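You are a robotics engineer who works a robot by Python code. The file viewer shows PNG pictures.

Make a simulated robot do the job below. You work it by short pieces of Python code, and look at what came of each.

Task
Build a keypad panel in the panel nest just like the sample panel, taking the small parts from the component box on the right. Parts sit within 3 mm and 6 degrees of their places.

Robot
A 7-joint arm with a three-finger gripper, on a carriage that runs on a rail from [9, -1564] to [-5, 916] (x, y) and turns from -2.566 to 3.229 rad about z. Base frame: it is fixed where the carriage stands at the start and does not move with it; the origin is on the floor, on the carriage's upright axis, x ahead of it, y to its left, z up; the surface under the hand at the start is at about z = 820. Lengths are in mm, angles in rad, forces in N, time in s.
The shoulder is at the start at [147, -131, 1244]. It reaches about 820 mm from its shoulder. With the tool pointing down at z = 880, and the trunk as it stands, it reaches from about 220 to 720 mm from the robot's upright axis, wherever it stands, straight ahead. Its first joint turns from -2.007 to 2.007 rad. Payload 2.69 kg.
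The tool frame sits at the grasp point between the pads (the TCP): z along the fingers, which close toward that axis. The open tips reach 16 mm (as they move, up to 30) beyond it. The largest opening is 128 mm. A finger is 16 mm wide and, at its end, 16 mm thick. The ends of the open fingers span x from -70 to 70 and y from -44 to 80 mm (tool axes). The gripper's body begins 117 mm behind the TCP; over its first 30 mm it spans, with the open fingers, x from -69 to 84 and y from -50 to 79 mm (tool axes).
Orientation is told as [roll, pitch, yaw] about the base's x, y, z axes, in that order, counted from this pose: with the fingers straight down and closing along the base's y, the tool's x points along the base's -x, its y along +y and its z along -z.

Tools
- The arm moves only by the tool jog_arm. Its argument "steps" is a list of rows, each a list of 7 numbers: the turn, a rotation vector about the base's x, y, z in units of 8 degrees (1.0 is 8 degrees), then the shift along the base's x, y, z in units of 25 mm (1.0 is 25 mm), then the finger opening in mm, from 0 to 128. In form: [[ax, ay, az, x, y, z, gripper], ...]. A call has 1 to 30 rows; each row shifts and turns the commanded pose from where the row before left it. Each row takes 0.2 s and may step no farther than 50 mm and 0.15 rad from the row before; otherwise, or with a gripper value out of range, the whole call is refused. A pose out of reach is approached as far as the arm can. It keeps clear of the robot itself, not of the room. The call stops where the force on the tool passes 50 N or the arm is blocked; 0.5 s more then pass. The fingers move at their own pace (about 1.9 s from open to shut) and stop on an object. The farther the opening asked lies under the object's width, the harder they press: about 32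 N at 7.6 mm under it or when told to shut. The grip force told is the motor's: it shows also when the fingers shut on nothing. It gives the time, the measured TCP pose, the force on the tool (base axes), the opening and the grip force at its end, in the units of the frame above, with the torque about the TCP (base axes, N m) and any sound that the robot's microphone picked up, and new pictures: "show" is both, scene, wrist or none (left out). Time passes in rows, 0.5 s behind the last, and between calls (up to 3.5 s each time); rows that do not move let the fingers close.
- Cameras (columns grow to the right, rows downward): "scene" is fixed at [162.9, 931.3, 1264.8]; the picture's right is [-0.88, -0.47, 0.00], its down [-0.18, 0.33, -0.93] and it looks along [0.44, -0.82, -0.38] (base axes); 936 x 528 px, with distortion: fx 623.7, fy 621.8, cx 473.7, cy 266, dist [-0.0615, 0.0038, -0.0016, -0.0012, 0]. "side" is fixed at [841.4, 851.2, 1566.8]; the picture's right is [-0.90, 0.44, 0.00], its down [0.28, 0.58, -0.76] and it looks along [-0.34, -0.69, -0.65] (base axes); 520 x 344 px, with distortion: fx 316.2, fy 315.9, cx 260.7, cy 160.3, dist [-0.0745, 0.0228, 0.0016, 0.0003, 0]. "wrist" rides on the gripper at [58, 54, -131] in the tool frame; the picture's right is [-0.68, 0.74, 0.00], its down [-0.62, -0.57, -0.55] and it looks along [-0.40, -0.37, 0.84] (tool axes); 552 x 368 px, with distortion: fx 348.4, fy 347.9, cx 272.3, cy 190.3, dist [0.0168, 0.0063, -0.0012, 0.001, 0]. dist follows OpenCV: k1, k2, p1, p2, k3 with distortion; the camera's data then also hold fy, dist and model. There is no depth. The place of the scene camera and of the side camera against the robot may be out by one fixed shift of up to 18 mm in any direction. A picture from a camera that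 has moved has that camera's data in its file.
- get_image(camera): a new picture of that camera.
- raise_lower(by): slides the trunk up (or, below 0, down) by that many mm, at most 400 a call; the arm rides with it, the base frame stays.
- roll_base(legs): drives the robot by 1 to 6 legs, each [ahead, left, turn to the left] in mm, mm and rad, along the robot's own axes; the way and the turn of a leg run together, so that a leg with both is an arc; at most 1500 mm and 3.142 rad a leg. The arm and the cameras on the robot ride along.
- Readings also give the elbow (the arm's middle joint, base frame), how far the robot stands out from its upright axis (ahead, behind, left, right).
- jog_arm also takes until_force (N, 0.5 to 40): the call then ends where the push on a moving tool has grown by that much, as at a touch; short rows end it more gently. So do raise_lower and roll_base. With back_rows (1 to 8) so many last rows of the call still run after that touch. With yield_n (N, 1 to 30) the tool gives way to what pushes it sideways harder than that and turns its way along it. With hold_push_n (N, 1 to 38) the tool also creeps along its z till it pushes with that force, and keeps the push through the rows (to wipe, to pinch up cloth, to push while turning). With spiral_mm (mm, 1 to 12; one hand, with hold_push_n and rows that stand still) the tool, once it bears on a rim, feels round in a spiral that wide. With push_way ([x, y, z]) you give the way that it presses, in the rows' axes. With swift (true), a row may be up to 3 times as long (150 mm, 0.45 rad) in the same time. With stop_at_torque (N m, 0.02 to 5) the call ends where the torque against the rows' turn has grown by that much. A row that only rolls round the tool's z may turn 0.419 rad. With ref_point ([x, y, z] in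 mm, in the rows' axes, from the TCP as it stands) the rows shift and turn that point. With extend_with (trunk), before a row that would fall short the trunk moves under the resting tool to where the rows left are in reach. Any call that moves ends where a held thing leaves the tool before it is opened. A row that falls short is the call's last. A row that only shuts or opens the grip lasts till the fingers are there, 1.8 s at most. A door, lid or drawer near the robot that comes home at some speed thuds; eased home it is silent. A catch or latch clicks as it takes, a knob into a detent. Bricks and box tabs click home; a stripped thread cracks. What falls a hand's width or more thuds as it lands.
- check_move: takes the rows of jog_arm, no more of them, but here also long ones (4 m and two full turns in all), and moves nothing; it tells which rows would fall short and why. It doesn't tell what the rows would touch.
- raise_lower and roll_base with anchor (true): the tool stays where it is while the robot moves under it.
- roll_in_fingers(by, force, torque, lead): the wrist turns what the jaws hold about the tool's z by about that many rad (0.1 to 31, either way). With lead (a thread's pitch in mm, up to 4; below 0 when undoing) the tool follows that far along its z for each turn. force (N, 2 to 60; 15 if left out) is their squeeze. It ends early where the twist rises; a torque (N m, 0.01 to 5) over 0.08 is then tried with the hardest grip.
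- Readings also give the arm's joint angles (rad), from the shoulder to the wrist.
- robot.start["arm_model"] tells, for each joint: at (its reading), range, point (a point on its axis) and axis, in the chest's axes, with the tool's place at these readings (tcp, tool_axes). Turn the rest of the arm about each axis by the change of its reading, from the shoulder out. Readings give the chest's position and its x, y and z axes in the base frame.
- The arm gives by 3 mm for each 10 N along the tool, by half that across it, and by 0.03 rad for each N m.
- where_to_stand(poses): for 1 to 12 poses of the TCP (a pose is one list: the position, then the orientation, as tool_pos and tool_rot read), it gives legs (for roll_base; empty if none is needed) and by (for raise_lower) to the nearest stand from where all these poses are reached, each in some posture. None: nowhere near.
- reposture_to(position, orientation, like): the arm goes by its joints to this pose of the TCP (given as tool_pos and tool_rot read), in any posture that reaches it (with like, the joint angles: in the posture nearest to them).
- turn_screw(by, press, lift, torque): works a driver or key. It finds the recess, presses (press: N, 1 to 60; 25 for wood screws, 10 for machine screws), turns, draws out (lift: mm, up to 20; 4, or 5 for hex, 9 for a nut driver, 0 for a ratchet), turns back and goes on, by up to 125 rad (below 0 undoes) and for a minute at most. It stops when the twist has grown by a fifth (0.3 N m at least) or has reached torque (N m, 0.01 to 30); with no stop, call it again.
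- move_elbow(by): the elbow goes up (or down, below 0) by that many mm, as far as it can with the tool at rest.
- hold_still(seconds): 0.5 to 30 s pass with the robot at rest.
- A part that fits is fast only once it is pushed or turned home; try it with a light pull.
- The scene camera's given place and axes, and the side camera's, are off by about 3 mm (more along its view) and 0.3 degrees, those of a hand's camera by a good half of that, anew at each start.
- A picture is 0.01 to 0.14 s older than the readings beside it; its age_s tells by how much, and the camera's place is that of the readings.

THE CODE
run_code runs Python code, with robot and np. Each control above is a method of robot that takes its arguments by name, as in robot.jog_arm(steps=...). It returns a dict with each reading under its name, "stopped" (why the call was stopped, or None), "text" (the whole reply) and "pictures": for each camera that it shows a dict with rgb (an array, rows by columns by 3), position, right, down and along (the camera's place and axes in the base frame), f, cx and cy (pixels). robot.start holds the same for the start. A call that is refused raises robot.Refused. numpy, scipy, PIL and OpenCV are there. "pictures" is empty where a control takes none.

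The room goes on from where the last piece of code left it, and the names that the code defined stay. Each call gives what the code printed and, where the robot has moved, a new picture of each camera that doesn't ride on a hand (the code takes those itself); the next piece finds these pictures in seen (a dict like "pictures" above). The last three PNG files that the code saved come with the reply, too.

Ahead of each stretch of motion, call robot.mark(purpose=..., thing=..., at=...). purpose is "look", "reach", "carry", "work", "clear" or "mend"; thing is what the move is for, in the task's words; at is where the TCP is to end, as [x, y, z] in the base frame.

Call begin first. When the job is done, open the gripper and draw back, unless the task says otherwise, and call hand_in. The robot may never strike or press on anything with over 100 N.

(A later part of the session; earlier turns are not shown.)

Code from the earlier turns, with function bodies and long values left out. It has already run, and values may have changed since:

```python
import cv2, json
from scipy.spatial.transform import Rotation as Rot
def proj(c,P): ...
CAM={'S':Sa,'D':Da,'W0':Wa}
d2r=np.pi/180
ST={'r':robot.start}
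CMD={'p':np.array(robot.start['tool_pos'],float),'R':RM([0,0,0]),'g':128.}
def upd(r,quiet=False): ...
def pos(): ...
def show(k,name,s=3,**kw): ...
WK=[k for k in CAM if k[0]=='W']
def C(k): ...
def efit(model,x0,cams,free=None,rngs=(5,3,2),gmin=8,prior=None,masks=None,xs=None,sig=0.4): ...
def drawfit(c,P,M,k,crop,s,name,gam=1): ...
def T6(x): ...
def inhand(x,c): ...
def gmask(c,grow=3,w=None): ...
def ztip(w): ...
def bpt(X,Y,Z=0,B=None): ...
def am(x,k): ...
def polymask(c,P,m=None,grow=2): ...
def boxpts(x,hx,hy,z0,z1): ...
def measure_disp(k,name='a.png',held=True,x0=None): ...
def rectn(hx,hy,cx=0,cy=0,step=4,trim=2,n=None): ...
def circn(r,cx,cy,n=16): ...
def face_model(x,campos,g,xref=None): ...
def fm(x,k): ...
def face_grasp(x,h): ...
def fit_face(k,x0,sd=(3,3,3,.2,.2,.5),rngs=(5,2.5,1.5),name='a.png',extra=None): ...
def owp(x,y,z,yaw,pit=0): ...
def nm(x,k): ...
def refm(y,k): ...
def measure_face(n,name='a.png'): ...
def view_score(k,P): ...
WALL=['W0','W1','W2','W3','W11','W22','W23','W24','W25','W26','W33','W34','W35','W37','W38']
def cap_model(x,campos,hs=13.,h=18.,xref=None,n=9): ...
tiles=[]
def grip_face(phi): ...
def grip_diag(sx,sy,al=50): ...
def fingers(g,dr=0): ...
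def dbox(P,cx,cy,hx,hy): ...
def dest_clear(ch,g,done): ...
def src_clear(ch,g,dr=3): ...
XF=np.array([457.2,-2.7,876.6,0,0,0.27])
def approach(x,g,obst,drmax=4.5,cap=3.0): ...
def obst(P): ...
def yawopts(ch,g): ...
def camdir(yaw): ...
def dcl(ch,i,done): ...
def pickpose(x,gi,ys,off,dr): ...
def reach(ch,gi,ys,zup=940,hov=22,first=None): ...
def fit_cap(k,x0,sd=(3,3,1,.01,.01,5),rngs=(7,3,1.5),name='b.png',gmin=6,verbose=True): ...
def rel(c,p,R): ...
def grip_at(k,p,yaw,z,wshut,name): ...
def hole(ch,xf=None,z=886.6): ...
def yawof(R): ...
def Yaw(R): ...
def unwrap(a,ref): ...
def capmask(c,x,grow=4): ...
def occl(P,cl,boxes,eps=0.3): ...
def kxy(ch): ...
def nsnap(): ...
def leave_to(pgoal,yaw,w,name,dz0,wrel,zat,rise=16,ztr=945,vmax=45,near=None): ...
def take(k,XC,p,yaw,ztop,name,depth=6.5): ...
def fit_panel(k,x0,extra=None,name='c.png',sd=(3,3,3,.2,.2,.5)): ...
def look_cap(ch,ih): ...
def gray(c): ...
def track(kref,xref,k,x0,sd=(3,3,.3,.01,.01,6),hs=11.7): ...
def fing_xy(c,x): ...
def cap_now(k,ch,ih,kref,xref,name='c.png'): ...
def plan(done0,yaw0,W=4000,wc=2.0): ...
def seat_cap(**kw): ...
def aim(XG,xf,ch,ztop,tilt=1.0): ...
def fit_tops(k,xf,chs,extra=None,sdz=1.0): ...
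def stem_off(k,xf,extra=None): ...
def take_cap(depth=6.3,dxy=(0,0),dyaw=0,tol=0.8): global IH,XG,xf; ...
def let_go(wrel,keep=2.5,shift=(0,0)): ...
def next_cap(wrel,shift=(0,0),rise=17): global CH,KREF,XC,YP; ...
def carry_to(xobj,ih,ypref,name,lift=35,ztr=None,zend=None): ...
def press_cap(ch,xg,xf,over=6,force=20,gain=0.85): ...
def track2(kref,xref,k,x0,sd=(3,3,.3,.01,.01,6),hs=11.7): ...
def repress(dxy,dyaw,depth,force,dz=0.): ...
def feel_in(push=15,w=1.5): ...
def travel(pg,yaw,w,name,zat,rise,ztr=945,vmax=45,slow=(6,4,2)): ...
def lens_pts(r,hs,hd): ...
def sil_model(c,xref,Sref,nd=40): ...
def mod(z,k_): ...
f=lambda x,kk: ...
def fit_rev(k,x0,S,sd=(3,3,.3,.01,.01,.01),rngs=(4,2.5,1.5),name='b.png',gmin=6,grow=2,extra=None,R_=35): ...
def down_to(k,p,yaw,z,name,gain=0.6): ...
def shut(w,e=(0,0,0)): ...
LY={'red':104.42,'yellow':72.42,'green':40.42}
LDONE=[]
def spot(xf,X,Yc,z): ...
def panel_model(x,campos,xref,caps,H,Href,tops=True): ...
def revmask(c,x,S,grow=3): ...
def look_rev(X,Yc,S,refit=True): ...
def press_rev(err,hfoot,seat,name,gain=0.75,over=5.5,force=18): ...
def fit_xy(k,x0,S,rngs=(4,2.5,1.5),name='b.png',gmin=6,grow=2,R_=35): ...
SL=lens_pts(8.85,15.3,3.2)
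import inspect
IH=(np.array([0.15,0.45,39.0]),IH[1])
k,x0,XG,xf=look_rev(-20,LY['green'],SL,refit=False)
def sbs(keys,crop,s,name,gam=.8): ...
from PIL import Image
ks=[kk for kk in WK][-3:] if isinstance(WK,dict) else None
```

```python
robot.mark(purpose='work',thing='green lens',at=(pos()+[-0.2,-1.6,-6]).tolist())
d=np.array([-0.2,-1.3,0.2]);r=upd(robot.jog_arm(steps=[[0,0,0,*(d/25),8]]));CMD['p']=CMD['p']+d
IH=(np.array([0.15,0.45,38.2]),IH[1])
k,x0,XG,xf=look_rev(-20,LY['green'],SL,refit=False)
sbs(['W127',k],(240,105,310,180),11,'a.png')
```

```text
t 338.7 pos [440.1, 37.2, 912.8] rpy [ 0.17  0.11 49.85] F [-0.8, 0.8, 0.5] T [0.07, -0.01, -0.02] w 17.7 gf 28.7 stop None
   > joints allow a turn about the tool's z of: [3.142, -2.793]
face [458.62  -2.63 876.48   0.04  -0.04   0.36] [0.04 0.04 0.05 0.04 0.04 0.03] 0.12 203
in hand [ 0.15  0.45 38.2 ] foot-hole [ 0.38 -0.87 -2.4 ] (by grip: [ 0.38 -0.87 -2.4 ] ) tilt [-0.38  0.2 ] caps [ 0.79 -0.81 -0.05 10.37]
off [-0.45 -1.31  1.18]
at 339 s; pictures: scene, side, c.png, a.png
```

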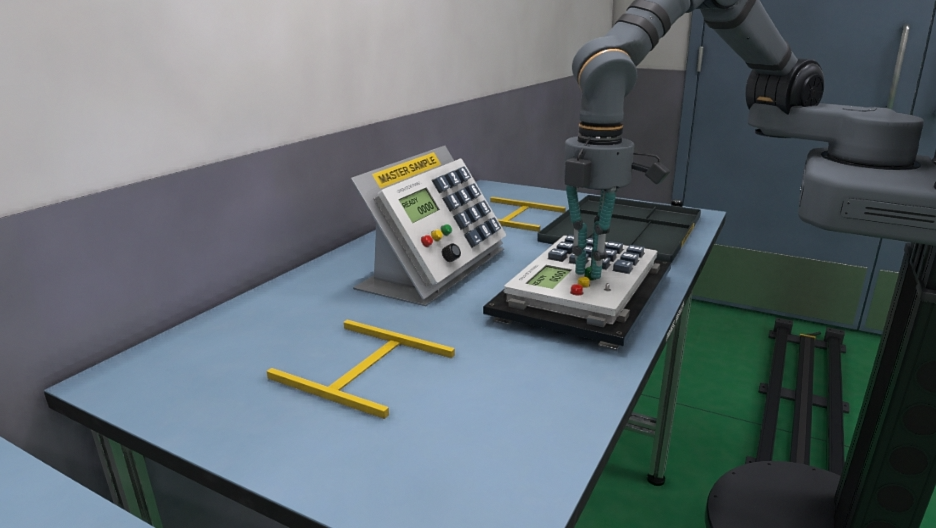

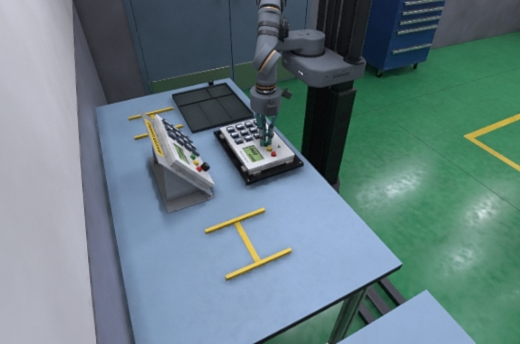

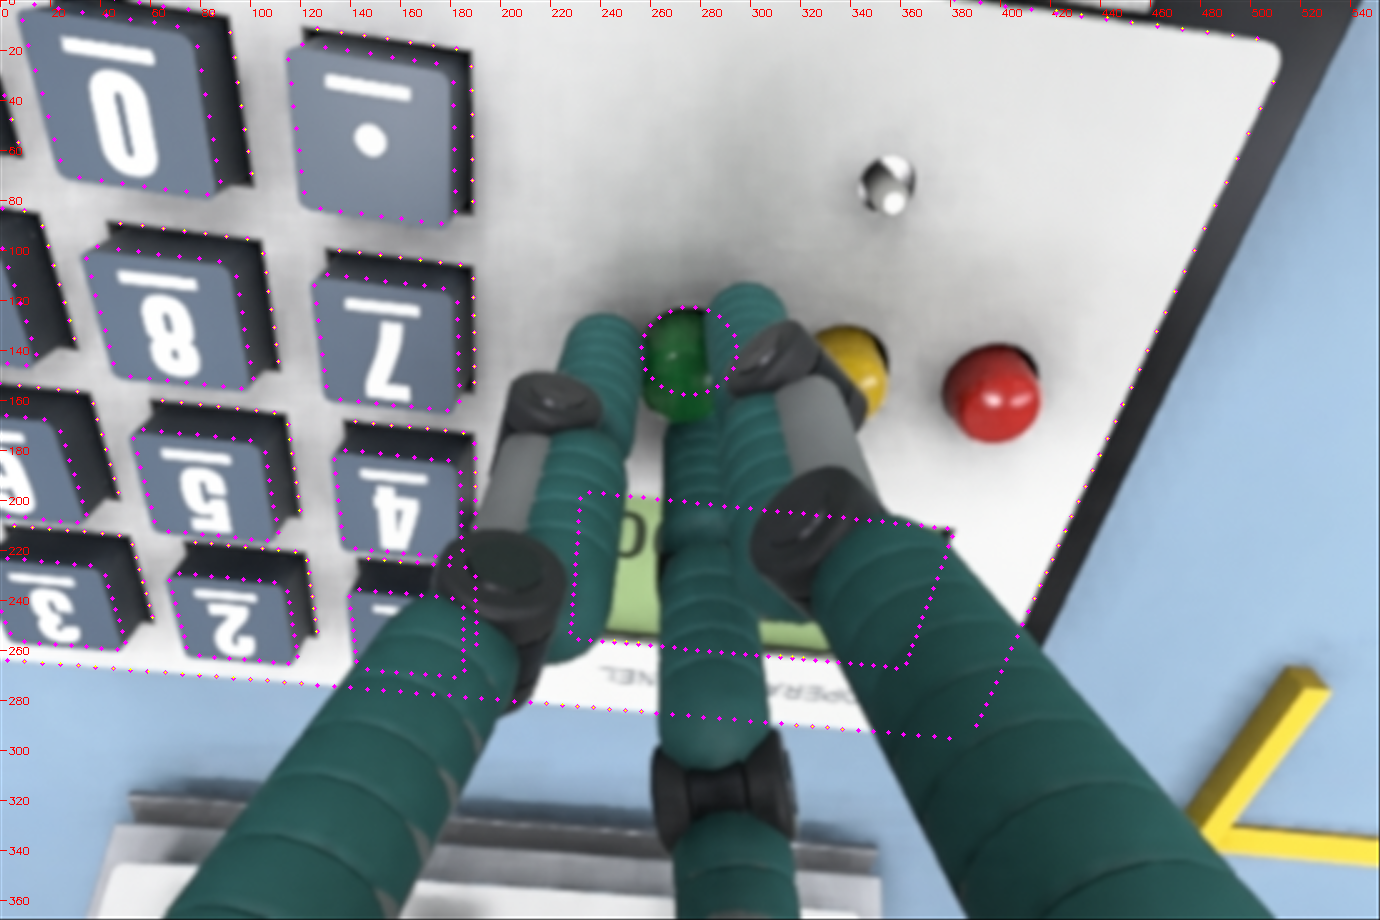

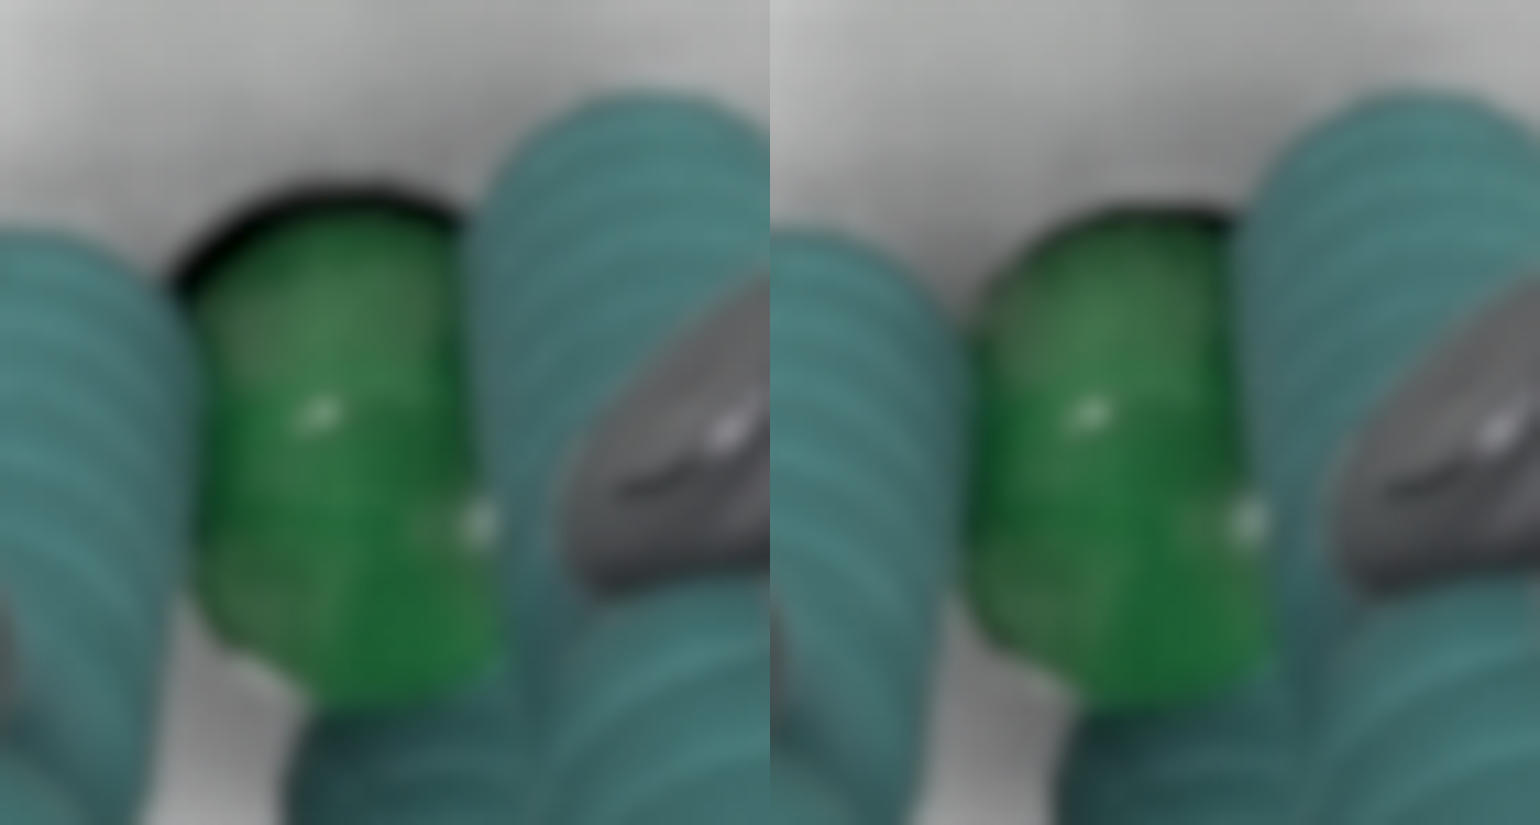

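```python
r=press_rev([0,0],-2.2,-7,'green lens',gain=0.6,over=5.5,force=20)
k,x0,XG,xf=look_rev(-20,LY['green'],SL,refit=False)
```

```text
t 340.1 pos [438.2, 37.7, 906.9] rpy [ 0.11 -0.06 49.79] F [0.4, 2.3, 10.1] T [0.04, 0.09, -0.01] w 17.3 gf 27.9 stop None
   > joints allow a turn about the tool's z of: [3.142, -2.793]
   > heard: snap
face [457.94  -1.79 876.45  -0.01  -0.1    0.34] [0.04 0.04 0.04 0.04 0.04 0.02] 0.12 205
in hand [ 0.15  0.45 38.2 ] foot-hole [-0.07 -0.19 -7.66] (by grip: [-0.07 -0.19 -7.66] ) tilt [-0.33  0.13] caps [ 0.72 -0.77 -0.05 10.48]
off [ 0.04 -1.93  0.46]
at 340 s; pictures: scene, side, c.png
```

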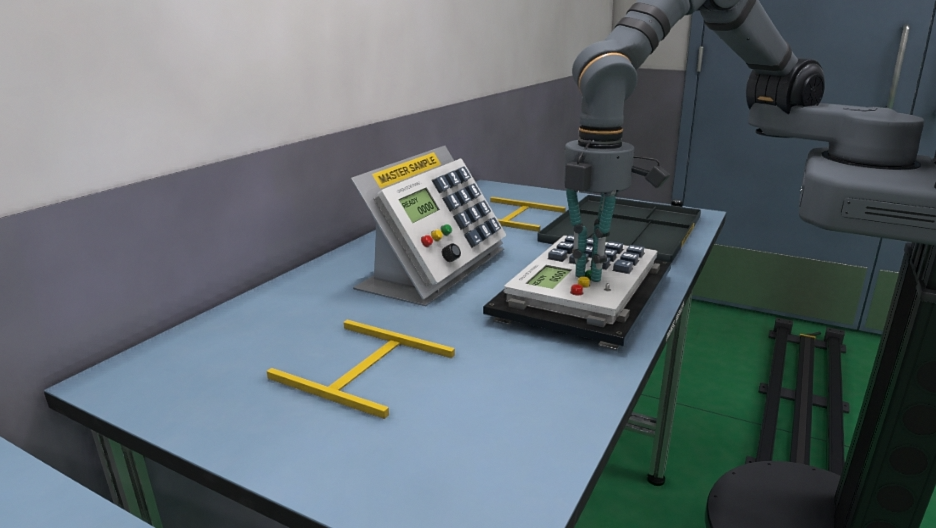

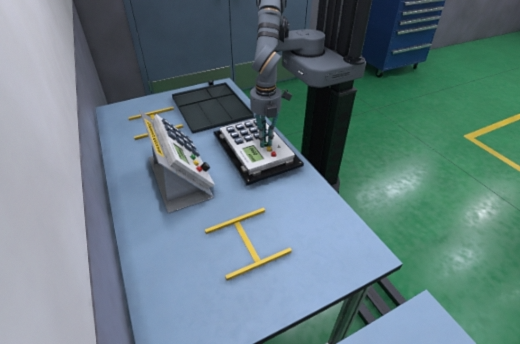

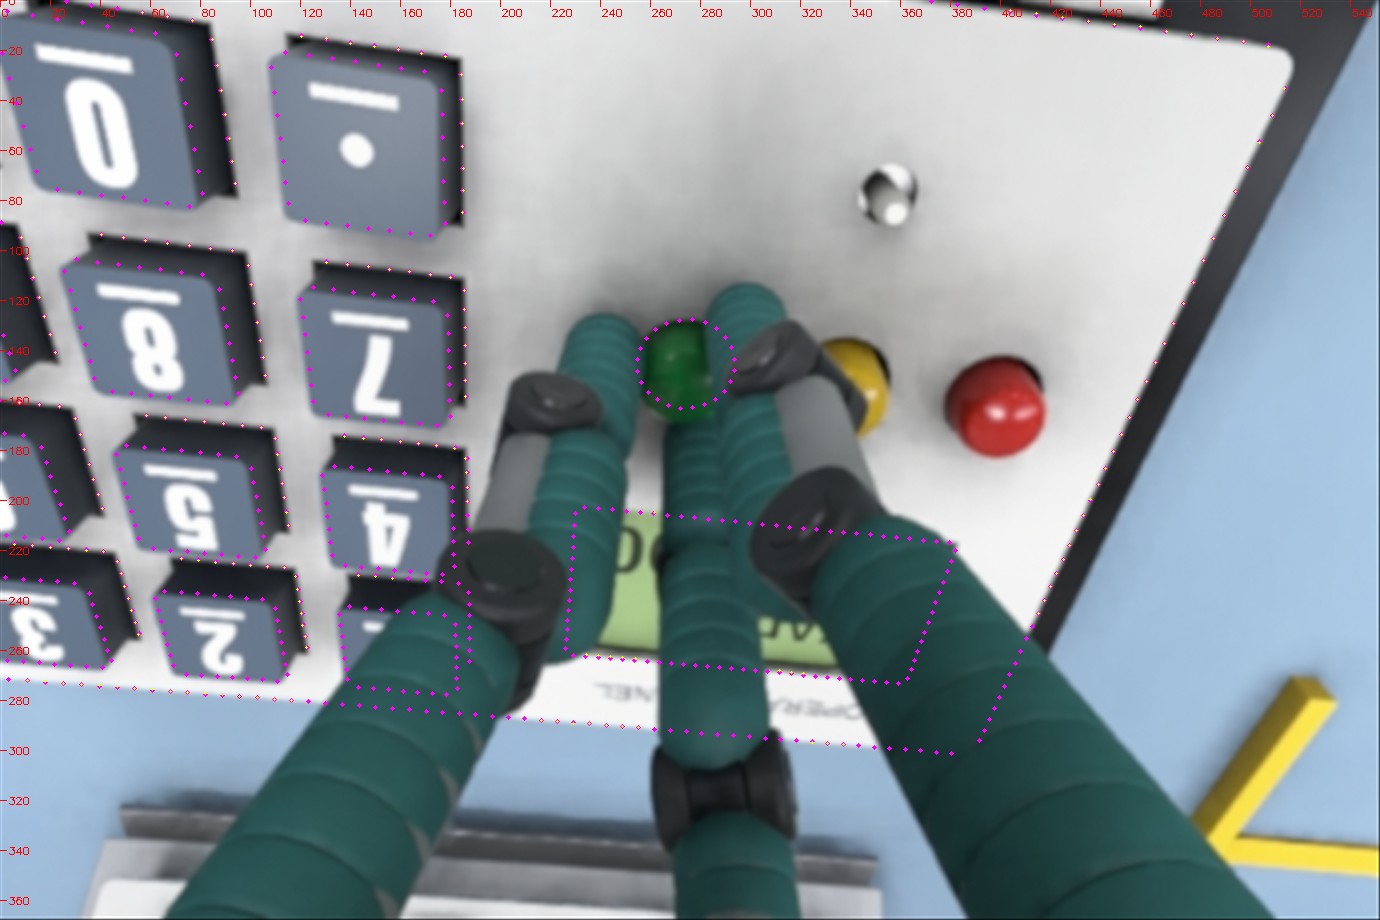

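```python
LDONE.append('green')
print(WALL if not isinstance(WALL,np.ndarray) else WALL.tolist())
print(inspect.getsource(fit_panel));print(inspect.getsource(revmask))
tiles=[]
SHV={}
for kk in ['W122','W126','W127','W128','W129']:
    cc=C(kk);xf_=fit_panel(kk,XF);SHV[kk]=xf_
    t,R=T6(xf_);u=proj(cc,t+R@[-58,72.4,4])
    u0,v0=int(u[0])-18,int(u[1])-18
    im=cc['rgb'][v0:v0+36,u0:u0+36];im=np.array(Image.fromarray(im).resize((360,360),Image.BICUBIC))
    for z,rr,col in[(9,2.5,(255,0,255)),(0,5,(255,255,0))]:
        for a in np.linspace(0,6.28,24):
            q=proj(cc,t+R@[-58+rr*np.cos(a),72.4+rr*np.sin(a),z]);cv2.circle(im,(int((q[0]-u0+.5)*10),int((q[1]-v0+.5)*10)),1,col,-1)
    tiles.append(im);print(kk,u0,v0)
Image.fromarray(np.hstack(tiles)).save('a.png')
```

```text
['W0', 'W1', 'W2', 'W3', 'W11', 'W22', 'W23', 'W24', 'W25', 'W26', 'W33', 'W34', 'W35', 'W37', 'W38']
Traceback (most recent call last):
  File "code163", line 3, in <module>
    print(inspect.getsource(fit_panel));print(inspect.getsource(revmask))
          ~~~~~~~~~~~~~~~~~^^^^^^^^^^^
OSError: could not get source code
at 340 s; pictures: none, as the robot has not moved
```

```python
tiles=[]
SHV={}
for kk in ['W122','W126','W127','W128','W129']:
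    cc=C(kk);xf_=fit_panel(kk,XF);SHV[kk]=xf_
    t,R=T6(xf_);u=proj(cc,t+R@[-58,72.4,4])
    u0,v0=int(u[0])-18,int(u[1])-18
    im=cc['rgb'][v0:v0+36,u0:u0+36];im=np.array(Image.fromarray(im).resize((360,360),Image.BICUBIC))
    for z,rr,col in[(9,2.5,(255,0,255)),(0,5,(255,255,0))]:
        for a in np.linspace(0,6.28,24):
            q=proj(cc,t+R@[-58+rr*np.cos(a),72.4+rr*np.sin(a),z]);cv2.circle(im,(int((q[0]-u0+.5)*10),int((q[1]-v0+.5)*10)),1,col,-1)
    tiles.append(im);print(kk,u0,v0)
Image.fromarray(np.hstack(tiles)).save('a.png')
tiles=[]
for kk in CAM:
    if kk[0]!='W': continue
    cc=C(kk);u=proj(cc,np.array([426.2,-609.7,829]));d=np.array([426.2,-609.7,829])-np.array(cc['position']) if 'position' in cc else None
    if 20<u[0]<530 and 20<u[1]<350 and d is not None and d@np.array(cc['along'])>0: tiles.append((np.linalg.norm(d),kk,u))
tiles.sort(key=lambda t:t[0]);print(tiles[:12]);print(cc.keys())
```

```text
face [457.53  -0.77 877.1    0.01   0.28   0.13] [0.03 0.06 0.08 0.04 0.06 0.03] 0.11 175
W122 157 97
face [457.87  -3.01 875.83   0.02  -0.1    0.26] [0.04 0.04 0.05 0.04 0.05 0.03] 0.11 204
W126 333 52
face [457.86  -2.85 876.34  -0.03  -0.14   0.28] [0.05 0.04 0.05 0.04 0.05 0.03] 0.11 200
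W127 333 56
face [458.62  -2.63 876.48   0.04  -0.04   0.36] [0.04 0.04 0.05 0.04 0.04 0.03] 0.12 203
W128 338 57
face [457.94  -1.79 876.45  -0.01  -0.1    0.34] [0.04 0.04 0.04 0.04 0.04 0.02] 0.12 205
W129 339 61
[(np.float64(208.5210976980309), 'W51', array([158.41, 209.27])), (np.float64(213.2876152832777), 'W80', array([ 66.26, 146.78])), (np.float64(213.63092727529374), 'W81', array([ 63.29, 151.09])), (np.float64(230.60786625689033), 'W50', array([168.47, 181.22])), (np.float64(238.0474064095124), 'W79', array([ 87.06, 133.97])), (np.float64(289.32459818141604), 'W90', array([452.97, 296.54])), (np.float64(289.9868371152882), 'W91', array([453.78, 298.55])), (np.float64(307.6569770589576), 'W89', array([432.93, 274.64])), (np.float64(319.7194295056268), 'W24', array([116.25, 116.88])), (np.float64(416.11535995674285), 'W58', array([517.06, 344.95])), (np.float64(481.04979823733515), 'W0', array([204.02, 189.61])), (np.float64(699.3998688341827), 'W1', array([ 81.02, 297.95]))]
dict_keys(['position', 'right', 'down', 'along', 'f', 'cx', 'cy', 'fy', 'dist', 'model', 'age_s', 'rgb', 'tp', 'tR', 'w', 'P', 'R'])
at 340 s; pictures: c.png, a.png
```

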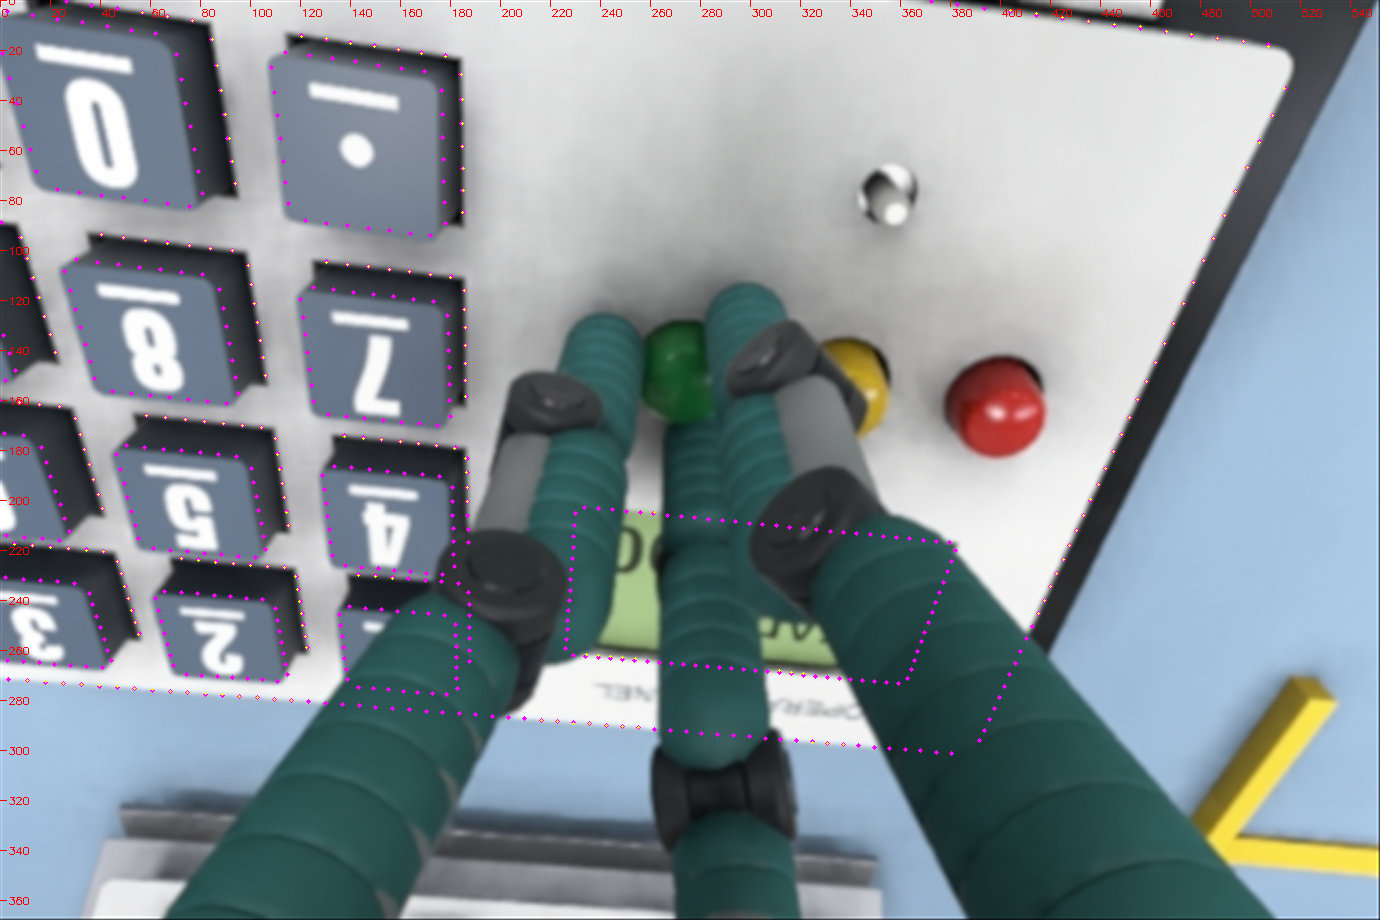

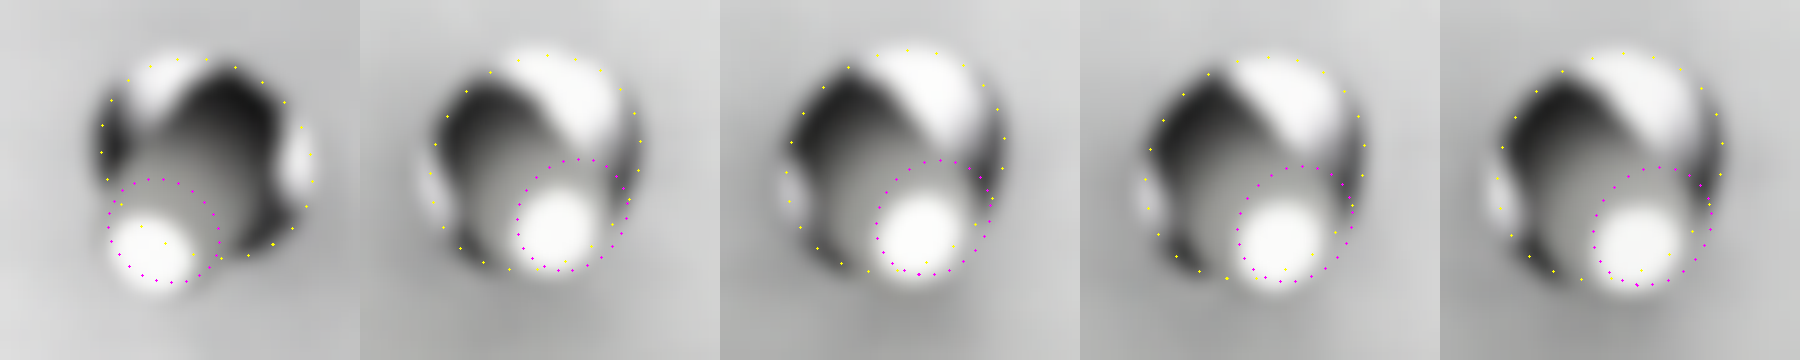

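```python
from scipy.optimize import least_squares
obs={'W122':(171.5,121.9),'W126':(352.0,74.8),'W127':(352.5,79.4),'W128':(357.5,81.1),'W129':(358.3,85.3)}
def res(p):
    o=[]
    for kk,u in obs.items():
        t,R=T6(SHV[kk]);o+=list(proj(C(kk),t+R@p)-u)
    return np.array(o)
s_=least_squares(res,[-58,72.4,9]);print(s_.x,s_.fun);SHAFT=s_.x
tiles=[]
for kk in ['W51','W80','W50','W90']:
    cc=C(kk);u=proj(cc,np.array([426.2,-609.7,829]));u0,v0=int(u[0])-60,int(u[1])-60
    im=cc['rgb'][max(v0,0):v0+120,max(u0,0):u0+120].astype(float)/255
    tiles.append(np.array(Image.fromarray((im**.6*255).astype(np.uint8)).resize((480,480),Image.BICUBIC)))
Image.fromarray(np.hstack(tiles)).save('a.png')
```

```text
[-57.43  71.64  10.2 ] [ 0.3   0.59  0.28  0.01 -0.13 -0.2   0.06 -0.25 -0.07 -0.16]
at 340 s; pictures: a.png
```

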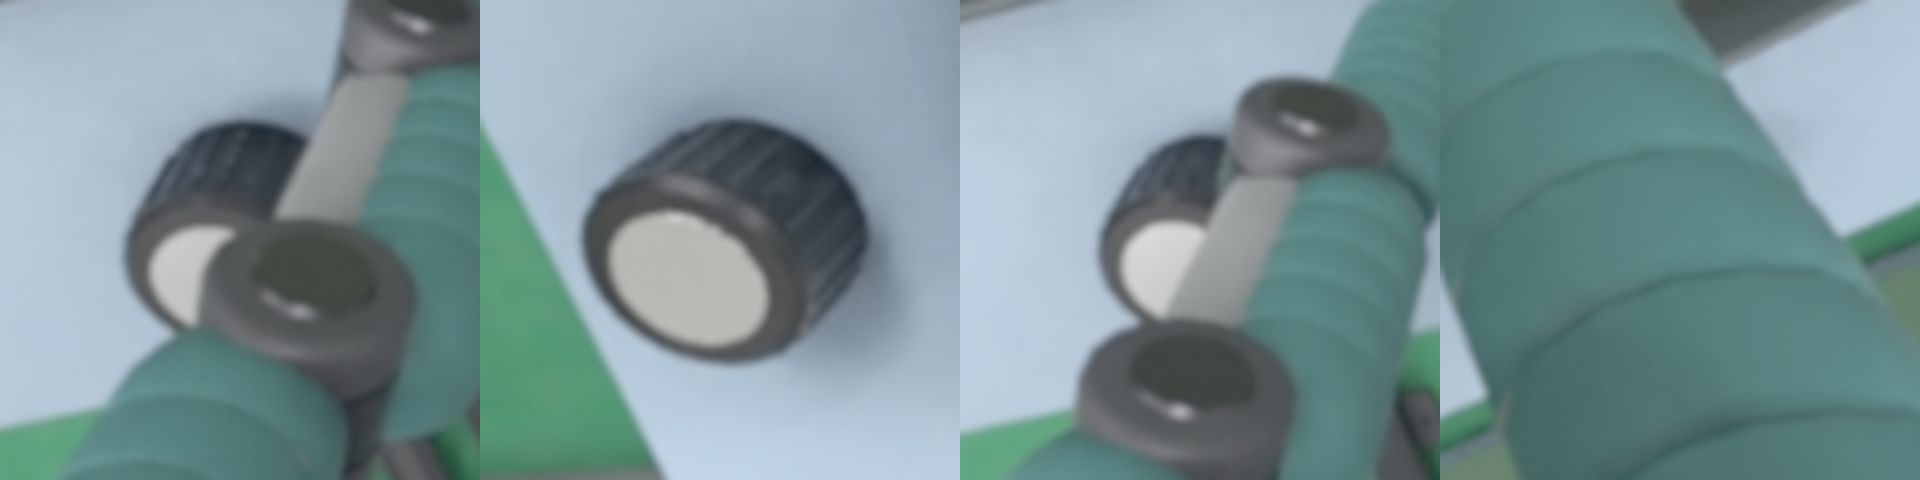

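```python
def knob_pts(r,h,ch=1.2):
    a=np.linspace(0,2*np.pi,120,endpoint=False);pr_=[(r,0),(r,h-ch),(r-ch*.3,h-ch*.3),(r-ch,h)]
    return np.vstack([np.c_[rr*np.cos(a),rr*np.sin(a),np.full(120,z)] for rr,z in pr_])
for kk in ['W79','W81','W80']:
    c=C(kk);x0=np.array([426.2,-609.7,819,0,0,0,13.5,19.])
    m=sil_model(c,x0[:6],knob_pts(13.5,19))
    x,i=efit(lambda x,k_:m(x[:6],knob_pts(x[6],x[7])),x0,{kk:c},free=[0,1,6,7],rngs=(5,3,1.5),masks={kk:gmask(c,2)},gmin=6)
    print(kk,x,i['sd'],i['med'],i['n'])
u=proj(c,x[:3]+[0,0,9]);drawfit(c,m(x[:6],knob_pts(x[6],x[7]))[0],i['M'],kk,(int(u[0]-56),int(u[1]-42),int(u[0]+56),int(u[1]+42)),10,'b.png',gam=.75)
print([(w,ztip(w)) for w in (18,27,30,36,38)])
```

```text
W79 [ 427.07 -608.87  819.      0.      0.      0.     13.85   17.92] [0.12 0.15 0.11 0.4 ] 0.13417354662253264 48
W81 [ 426.5  -608.34  819.      0.      0.      0.     13.72   18.27] [0.12 0.14 0.11 0.34] 0.21136507105179111 48
W80 [ 426.4  -609.09  819.      0.      0.      0.     13.68   18.37] [0.11 0.13 0.1  0.32] 0.159854079856081 48
[(18, np.float64(29.059246410737774)), (27, np.float64(29.699996720236054)), (30, np.float64(29.836508718247487)), (36, np.float64(30.236920753717087)), (38, np.float64(30.33742786997204))]
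at 340 s; pictures: b.png
```

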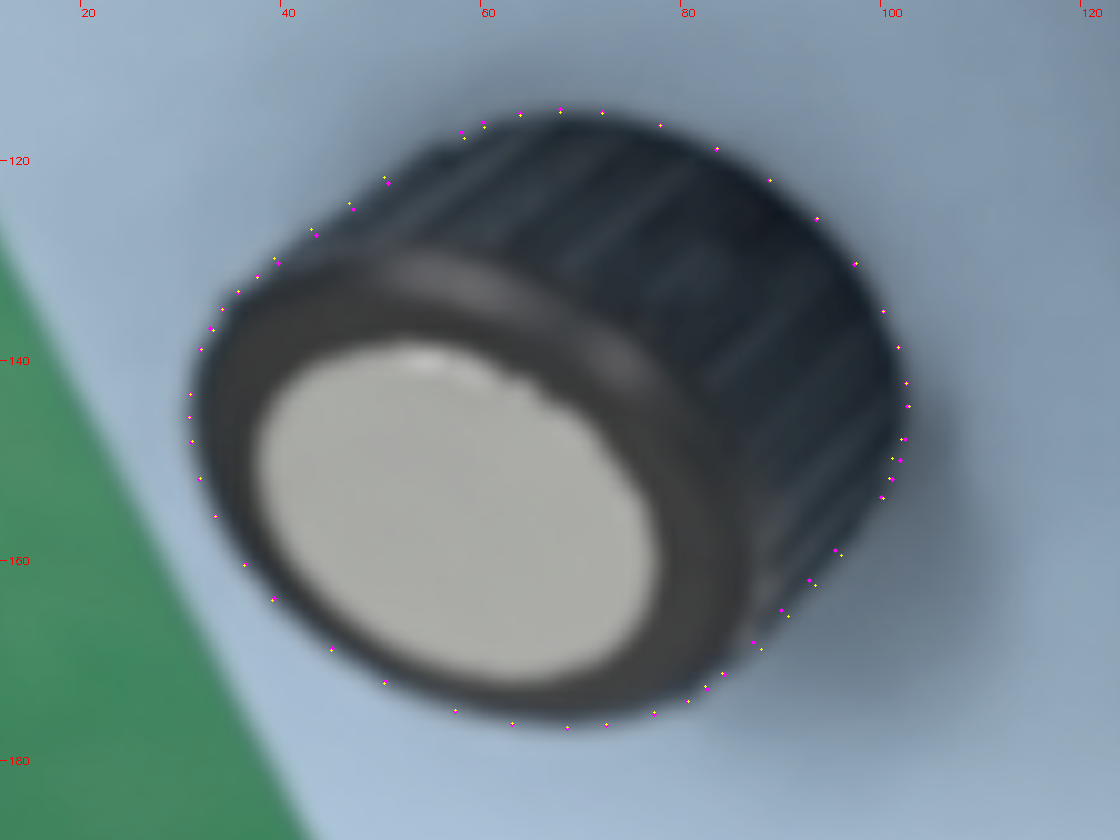

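```python
SK=knob_pts(13.7,18.3)
r=let_go(23)
assert 'pop' not in r['text']
r=travel(np.r_[426.6,-608.9,881.]+[0,-1,1.2],62,37,'knob',855.2,18)
KREF=nsnap(); XL=fit_xy(KREF,[426.6,-608.9,819,0,0,0],SK,R_=45)
show(KREF,'a.png',2)
```

```text
t 341.3 pos [438.5, 34.7, 906.1] rpy [ 0.29  0.17 49.9 ] F [0.1, -0.4, 0.3] T [0.0, -0.01, 0.0] w 23.0 gf 0.1 stop None
   > joints allow a turn about the tool's z of: [3.142, -2.793]
t 346.2 pos [428.0, -610.7, 880.5] rpy [-0.11  0.23 61.82] F [0.2, 0.7, -0.6] T [-0.02, -0.02, 0.02] w 37.1 gf 0.0 stop None
   > joints allow a turn about the tool's z of: [4.887, -1.222]
    err [ 1.4 -0.8 -1.7] q [1.274, -0.812, 0.7, 1.92, -0.161, 0.604, -1.691]
fit [ 425.83 -608.31  819.  ] sd [0.06 0.07] med 0.11 n 38
at 346 s; pictures: scene, side, b.png, a.png
```

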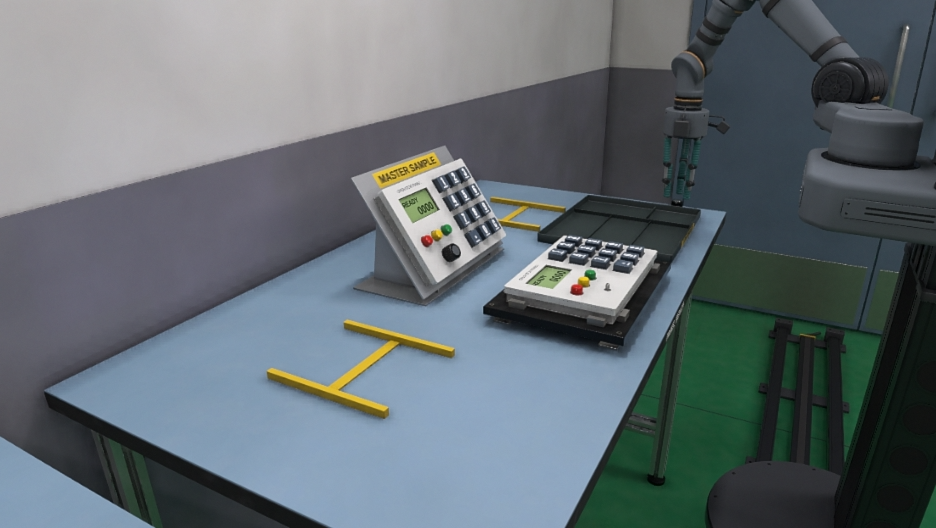

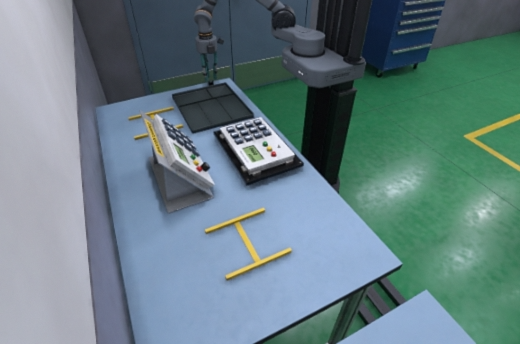

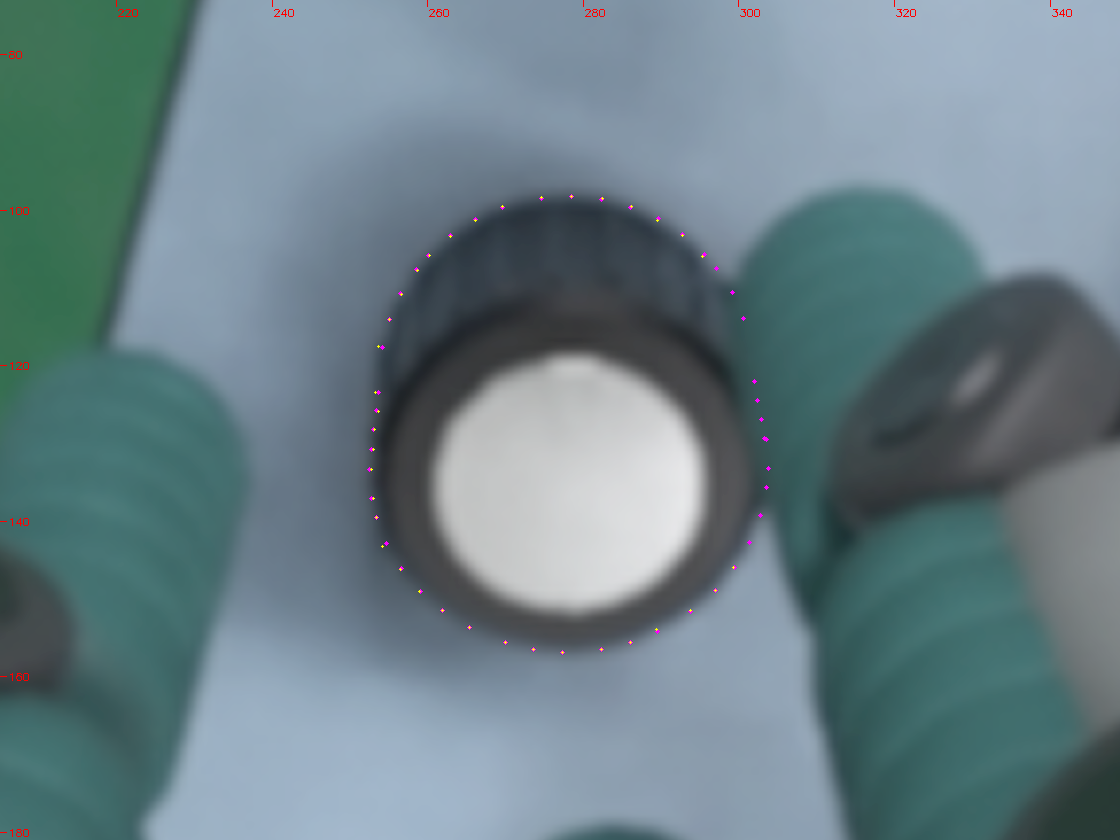

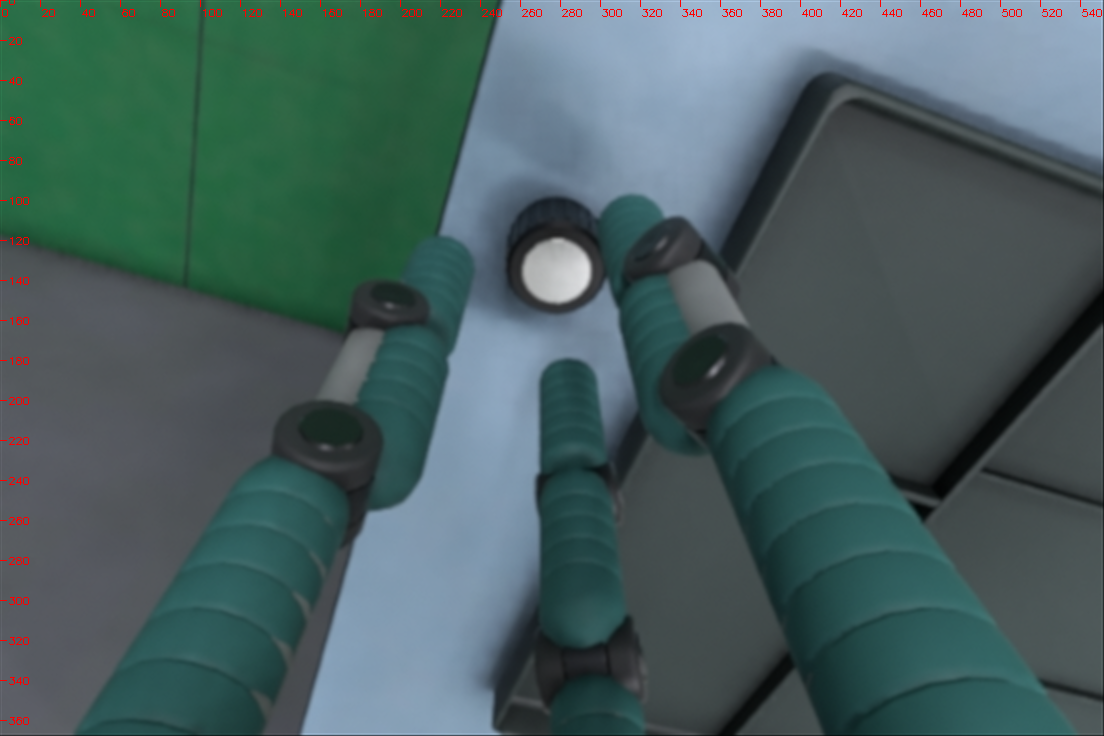

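```python
ST['off']=np.array([-0.7,0.2,1.3])
r=down_to(KREF,XL[:2],62,855.4,'knob',gain=.6)
k=nsnap();c=C(k);x=fit_xy(k,XL,SK,R_=45);print('knob-TCP',x[:3]-c['P'],inhand(x,c)[0],pos(),r['force'])
```

```text
fit [ 426.46 -608.59  819.  ] sd [0.08 0.07] med 0.23 n 40
knob-TCP [  1.26  -0.17 -36.59] [-0.38 -1.4  36.59] [ 425.3 -607.4  855. ] [0.1, 0.3, 0.6]
at 348 s; pictures: scene, side, b.png
```

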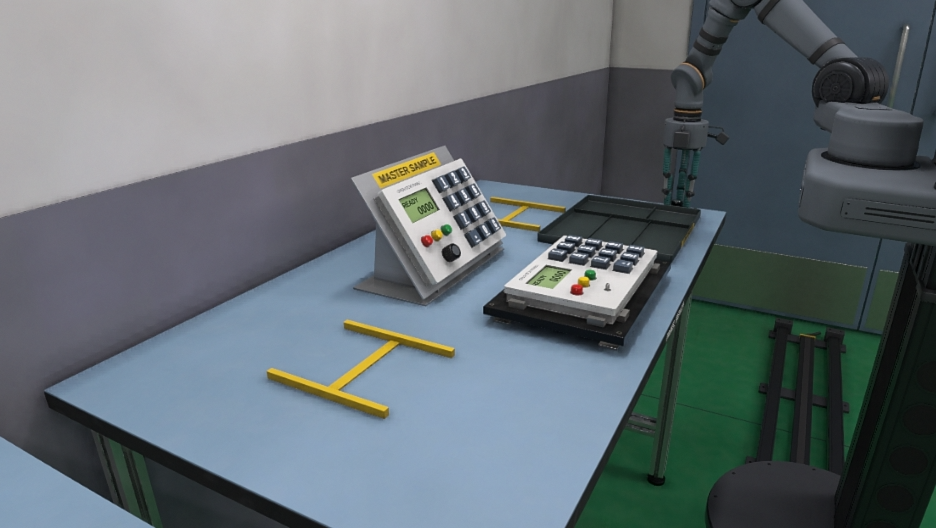

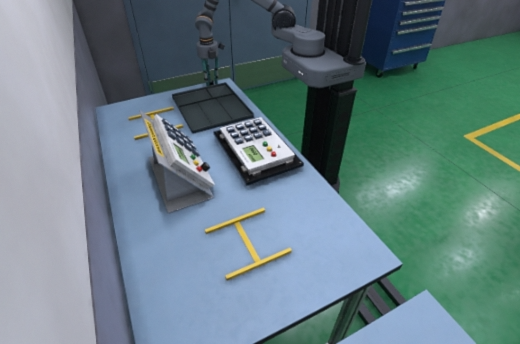

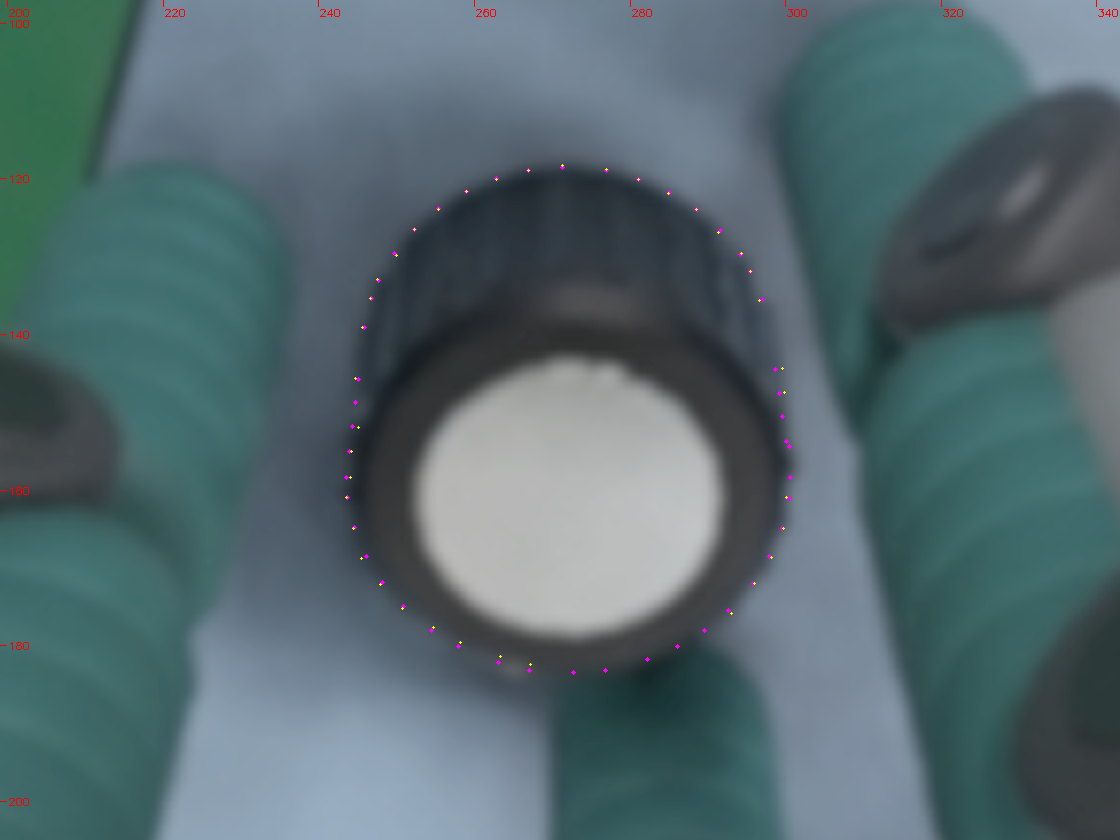

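```python
r=shut(17,(1.1,0,0));ST['held']='knob'
k=nsnap();c=C(k);xg=fit_xy(k,x,SK,R_=45);IH=inhand(xg,c);print(IH[0],Rot.from_matrix(c['R']).as_euler('xyz')/d2r)
```

```text
t 348.8 pos [426.8, -607.1, 855.4] rpy [ 0.29 -0.11 62.22] F [-0.1, 0.6, 0.4] T [0.0, -0.04, -0.02] w 27.0 gf 27.9 stop None
   > mean force: [-0.15, -0.3, 0.21]
   > joints allow a turn about the tool's z of: [4.887, -1.222]
fit [ 426.63 -607.02  819.  ] sd [0.08 0.11] med 0.10 n 17
[-0.4  -0.56 36.68] [ 179.65    0.09 -117.7 ]
at 349 s; pictures: scene, side, b.png
```

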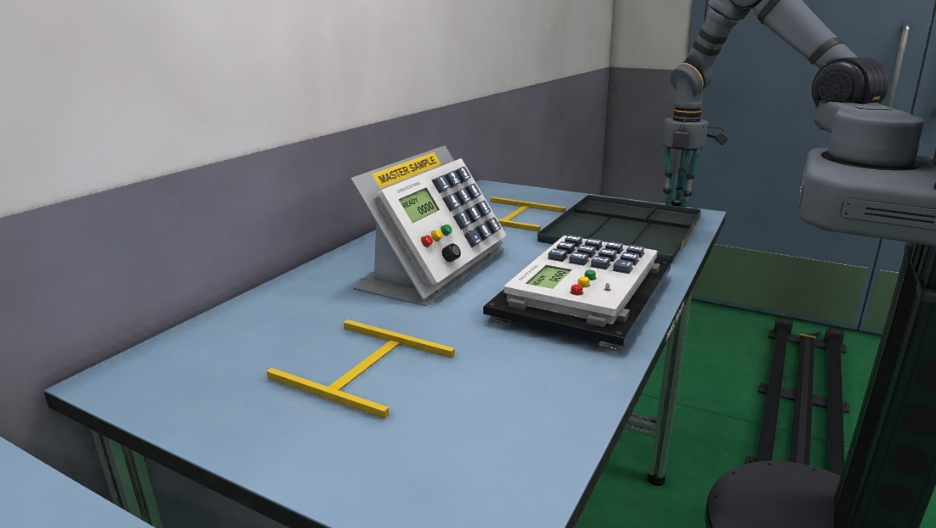

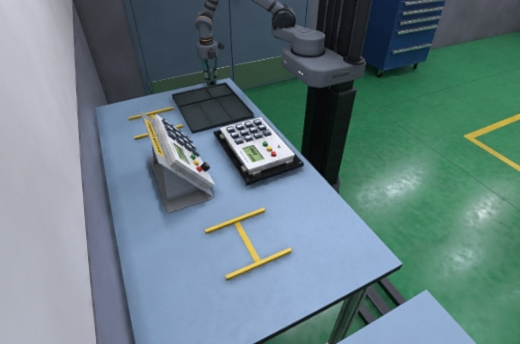

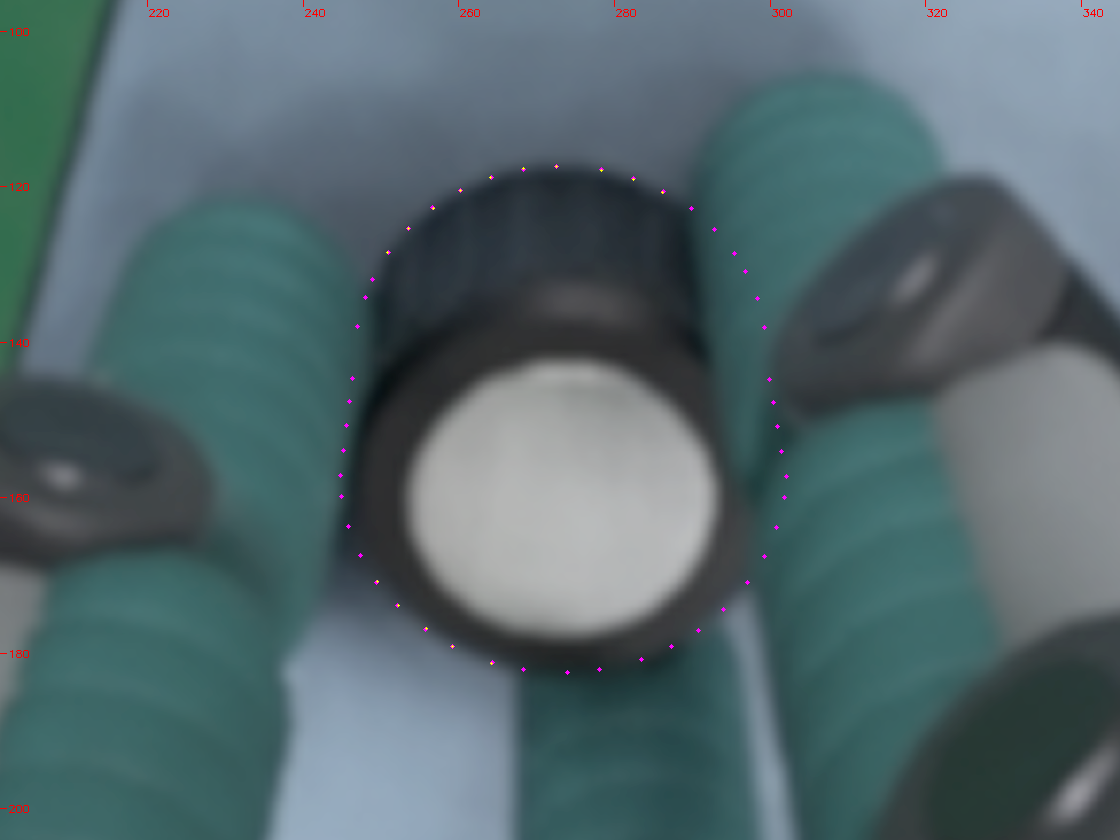

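```python
IH=(np.array([-0.15,-0.25,36.1]),IH[1])
ST['off']=np.array([-0.2,-0.8,1.0])
xo=spot(XF,SHAFT[0],SHAFT[1],14.5)+[0,0,0,0,0,18]
r=carry_to(xo,IH,80,'knob',lift=35,ztr=947,zend=914)
k,x0,XG,xf=look_rev(SHAFT[0],SHAFT[1],SK,refit=True)
```

```text
t 353.2 pos [400.7, 68.8, 926.5] rpy [ 0.06 -0.06 80.44] F [0.5, 0.4, 0.0] T [-0.01, -0.02, 0.01] w 27.0 gf 28.1 stop None
   > joints allow a turn about the tool's z of: [3.491, -2.443]
    err [ 1.53  1.13 -1.7 ] q [0.056, -1.175, 0.759, 1.56, -0.251, 0.956, -0.539]
fit [400.03  69.18 889.8   -0.1   -0.3   18.12] sd [0.1  0.1  0.1  0.01 0.01 0.01] med 0.07 n 21
face [457.57  -2.29 875.43   0.    -0.06   0.32] [0.07 0.04 0.13 0.05 0.07 0.03] 0.13 187
in hand [-0.15 -0.44 36.1 ] foot-hole [ 0.29  0.15 14.43] (by grip: [ 0.1   0.18 14.44] ) tilt [-0.1  -0.24] caps [ 0.38 -0.63  0.08 10.87]
off [-0.04 -0.93  1.12]
at 353 s; pictures: scene, side, b.png, c.png
```

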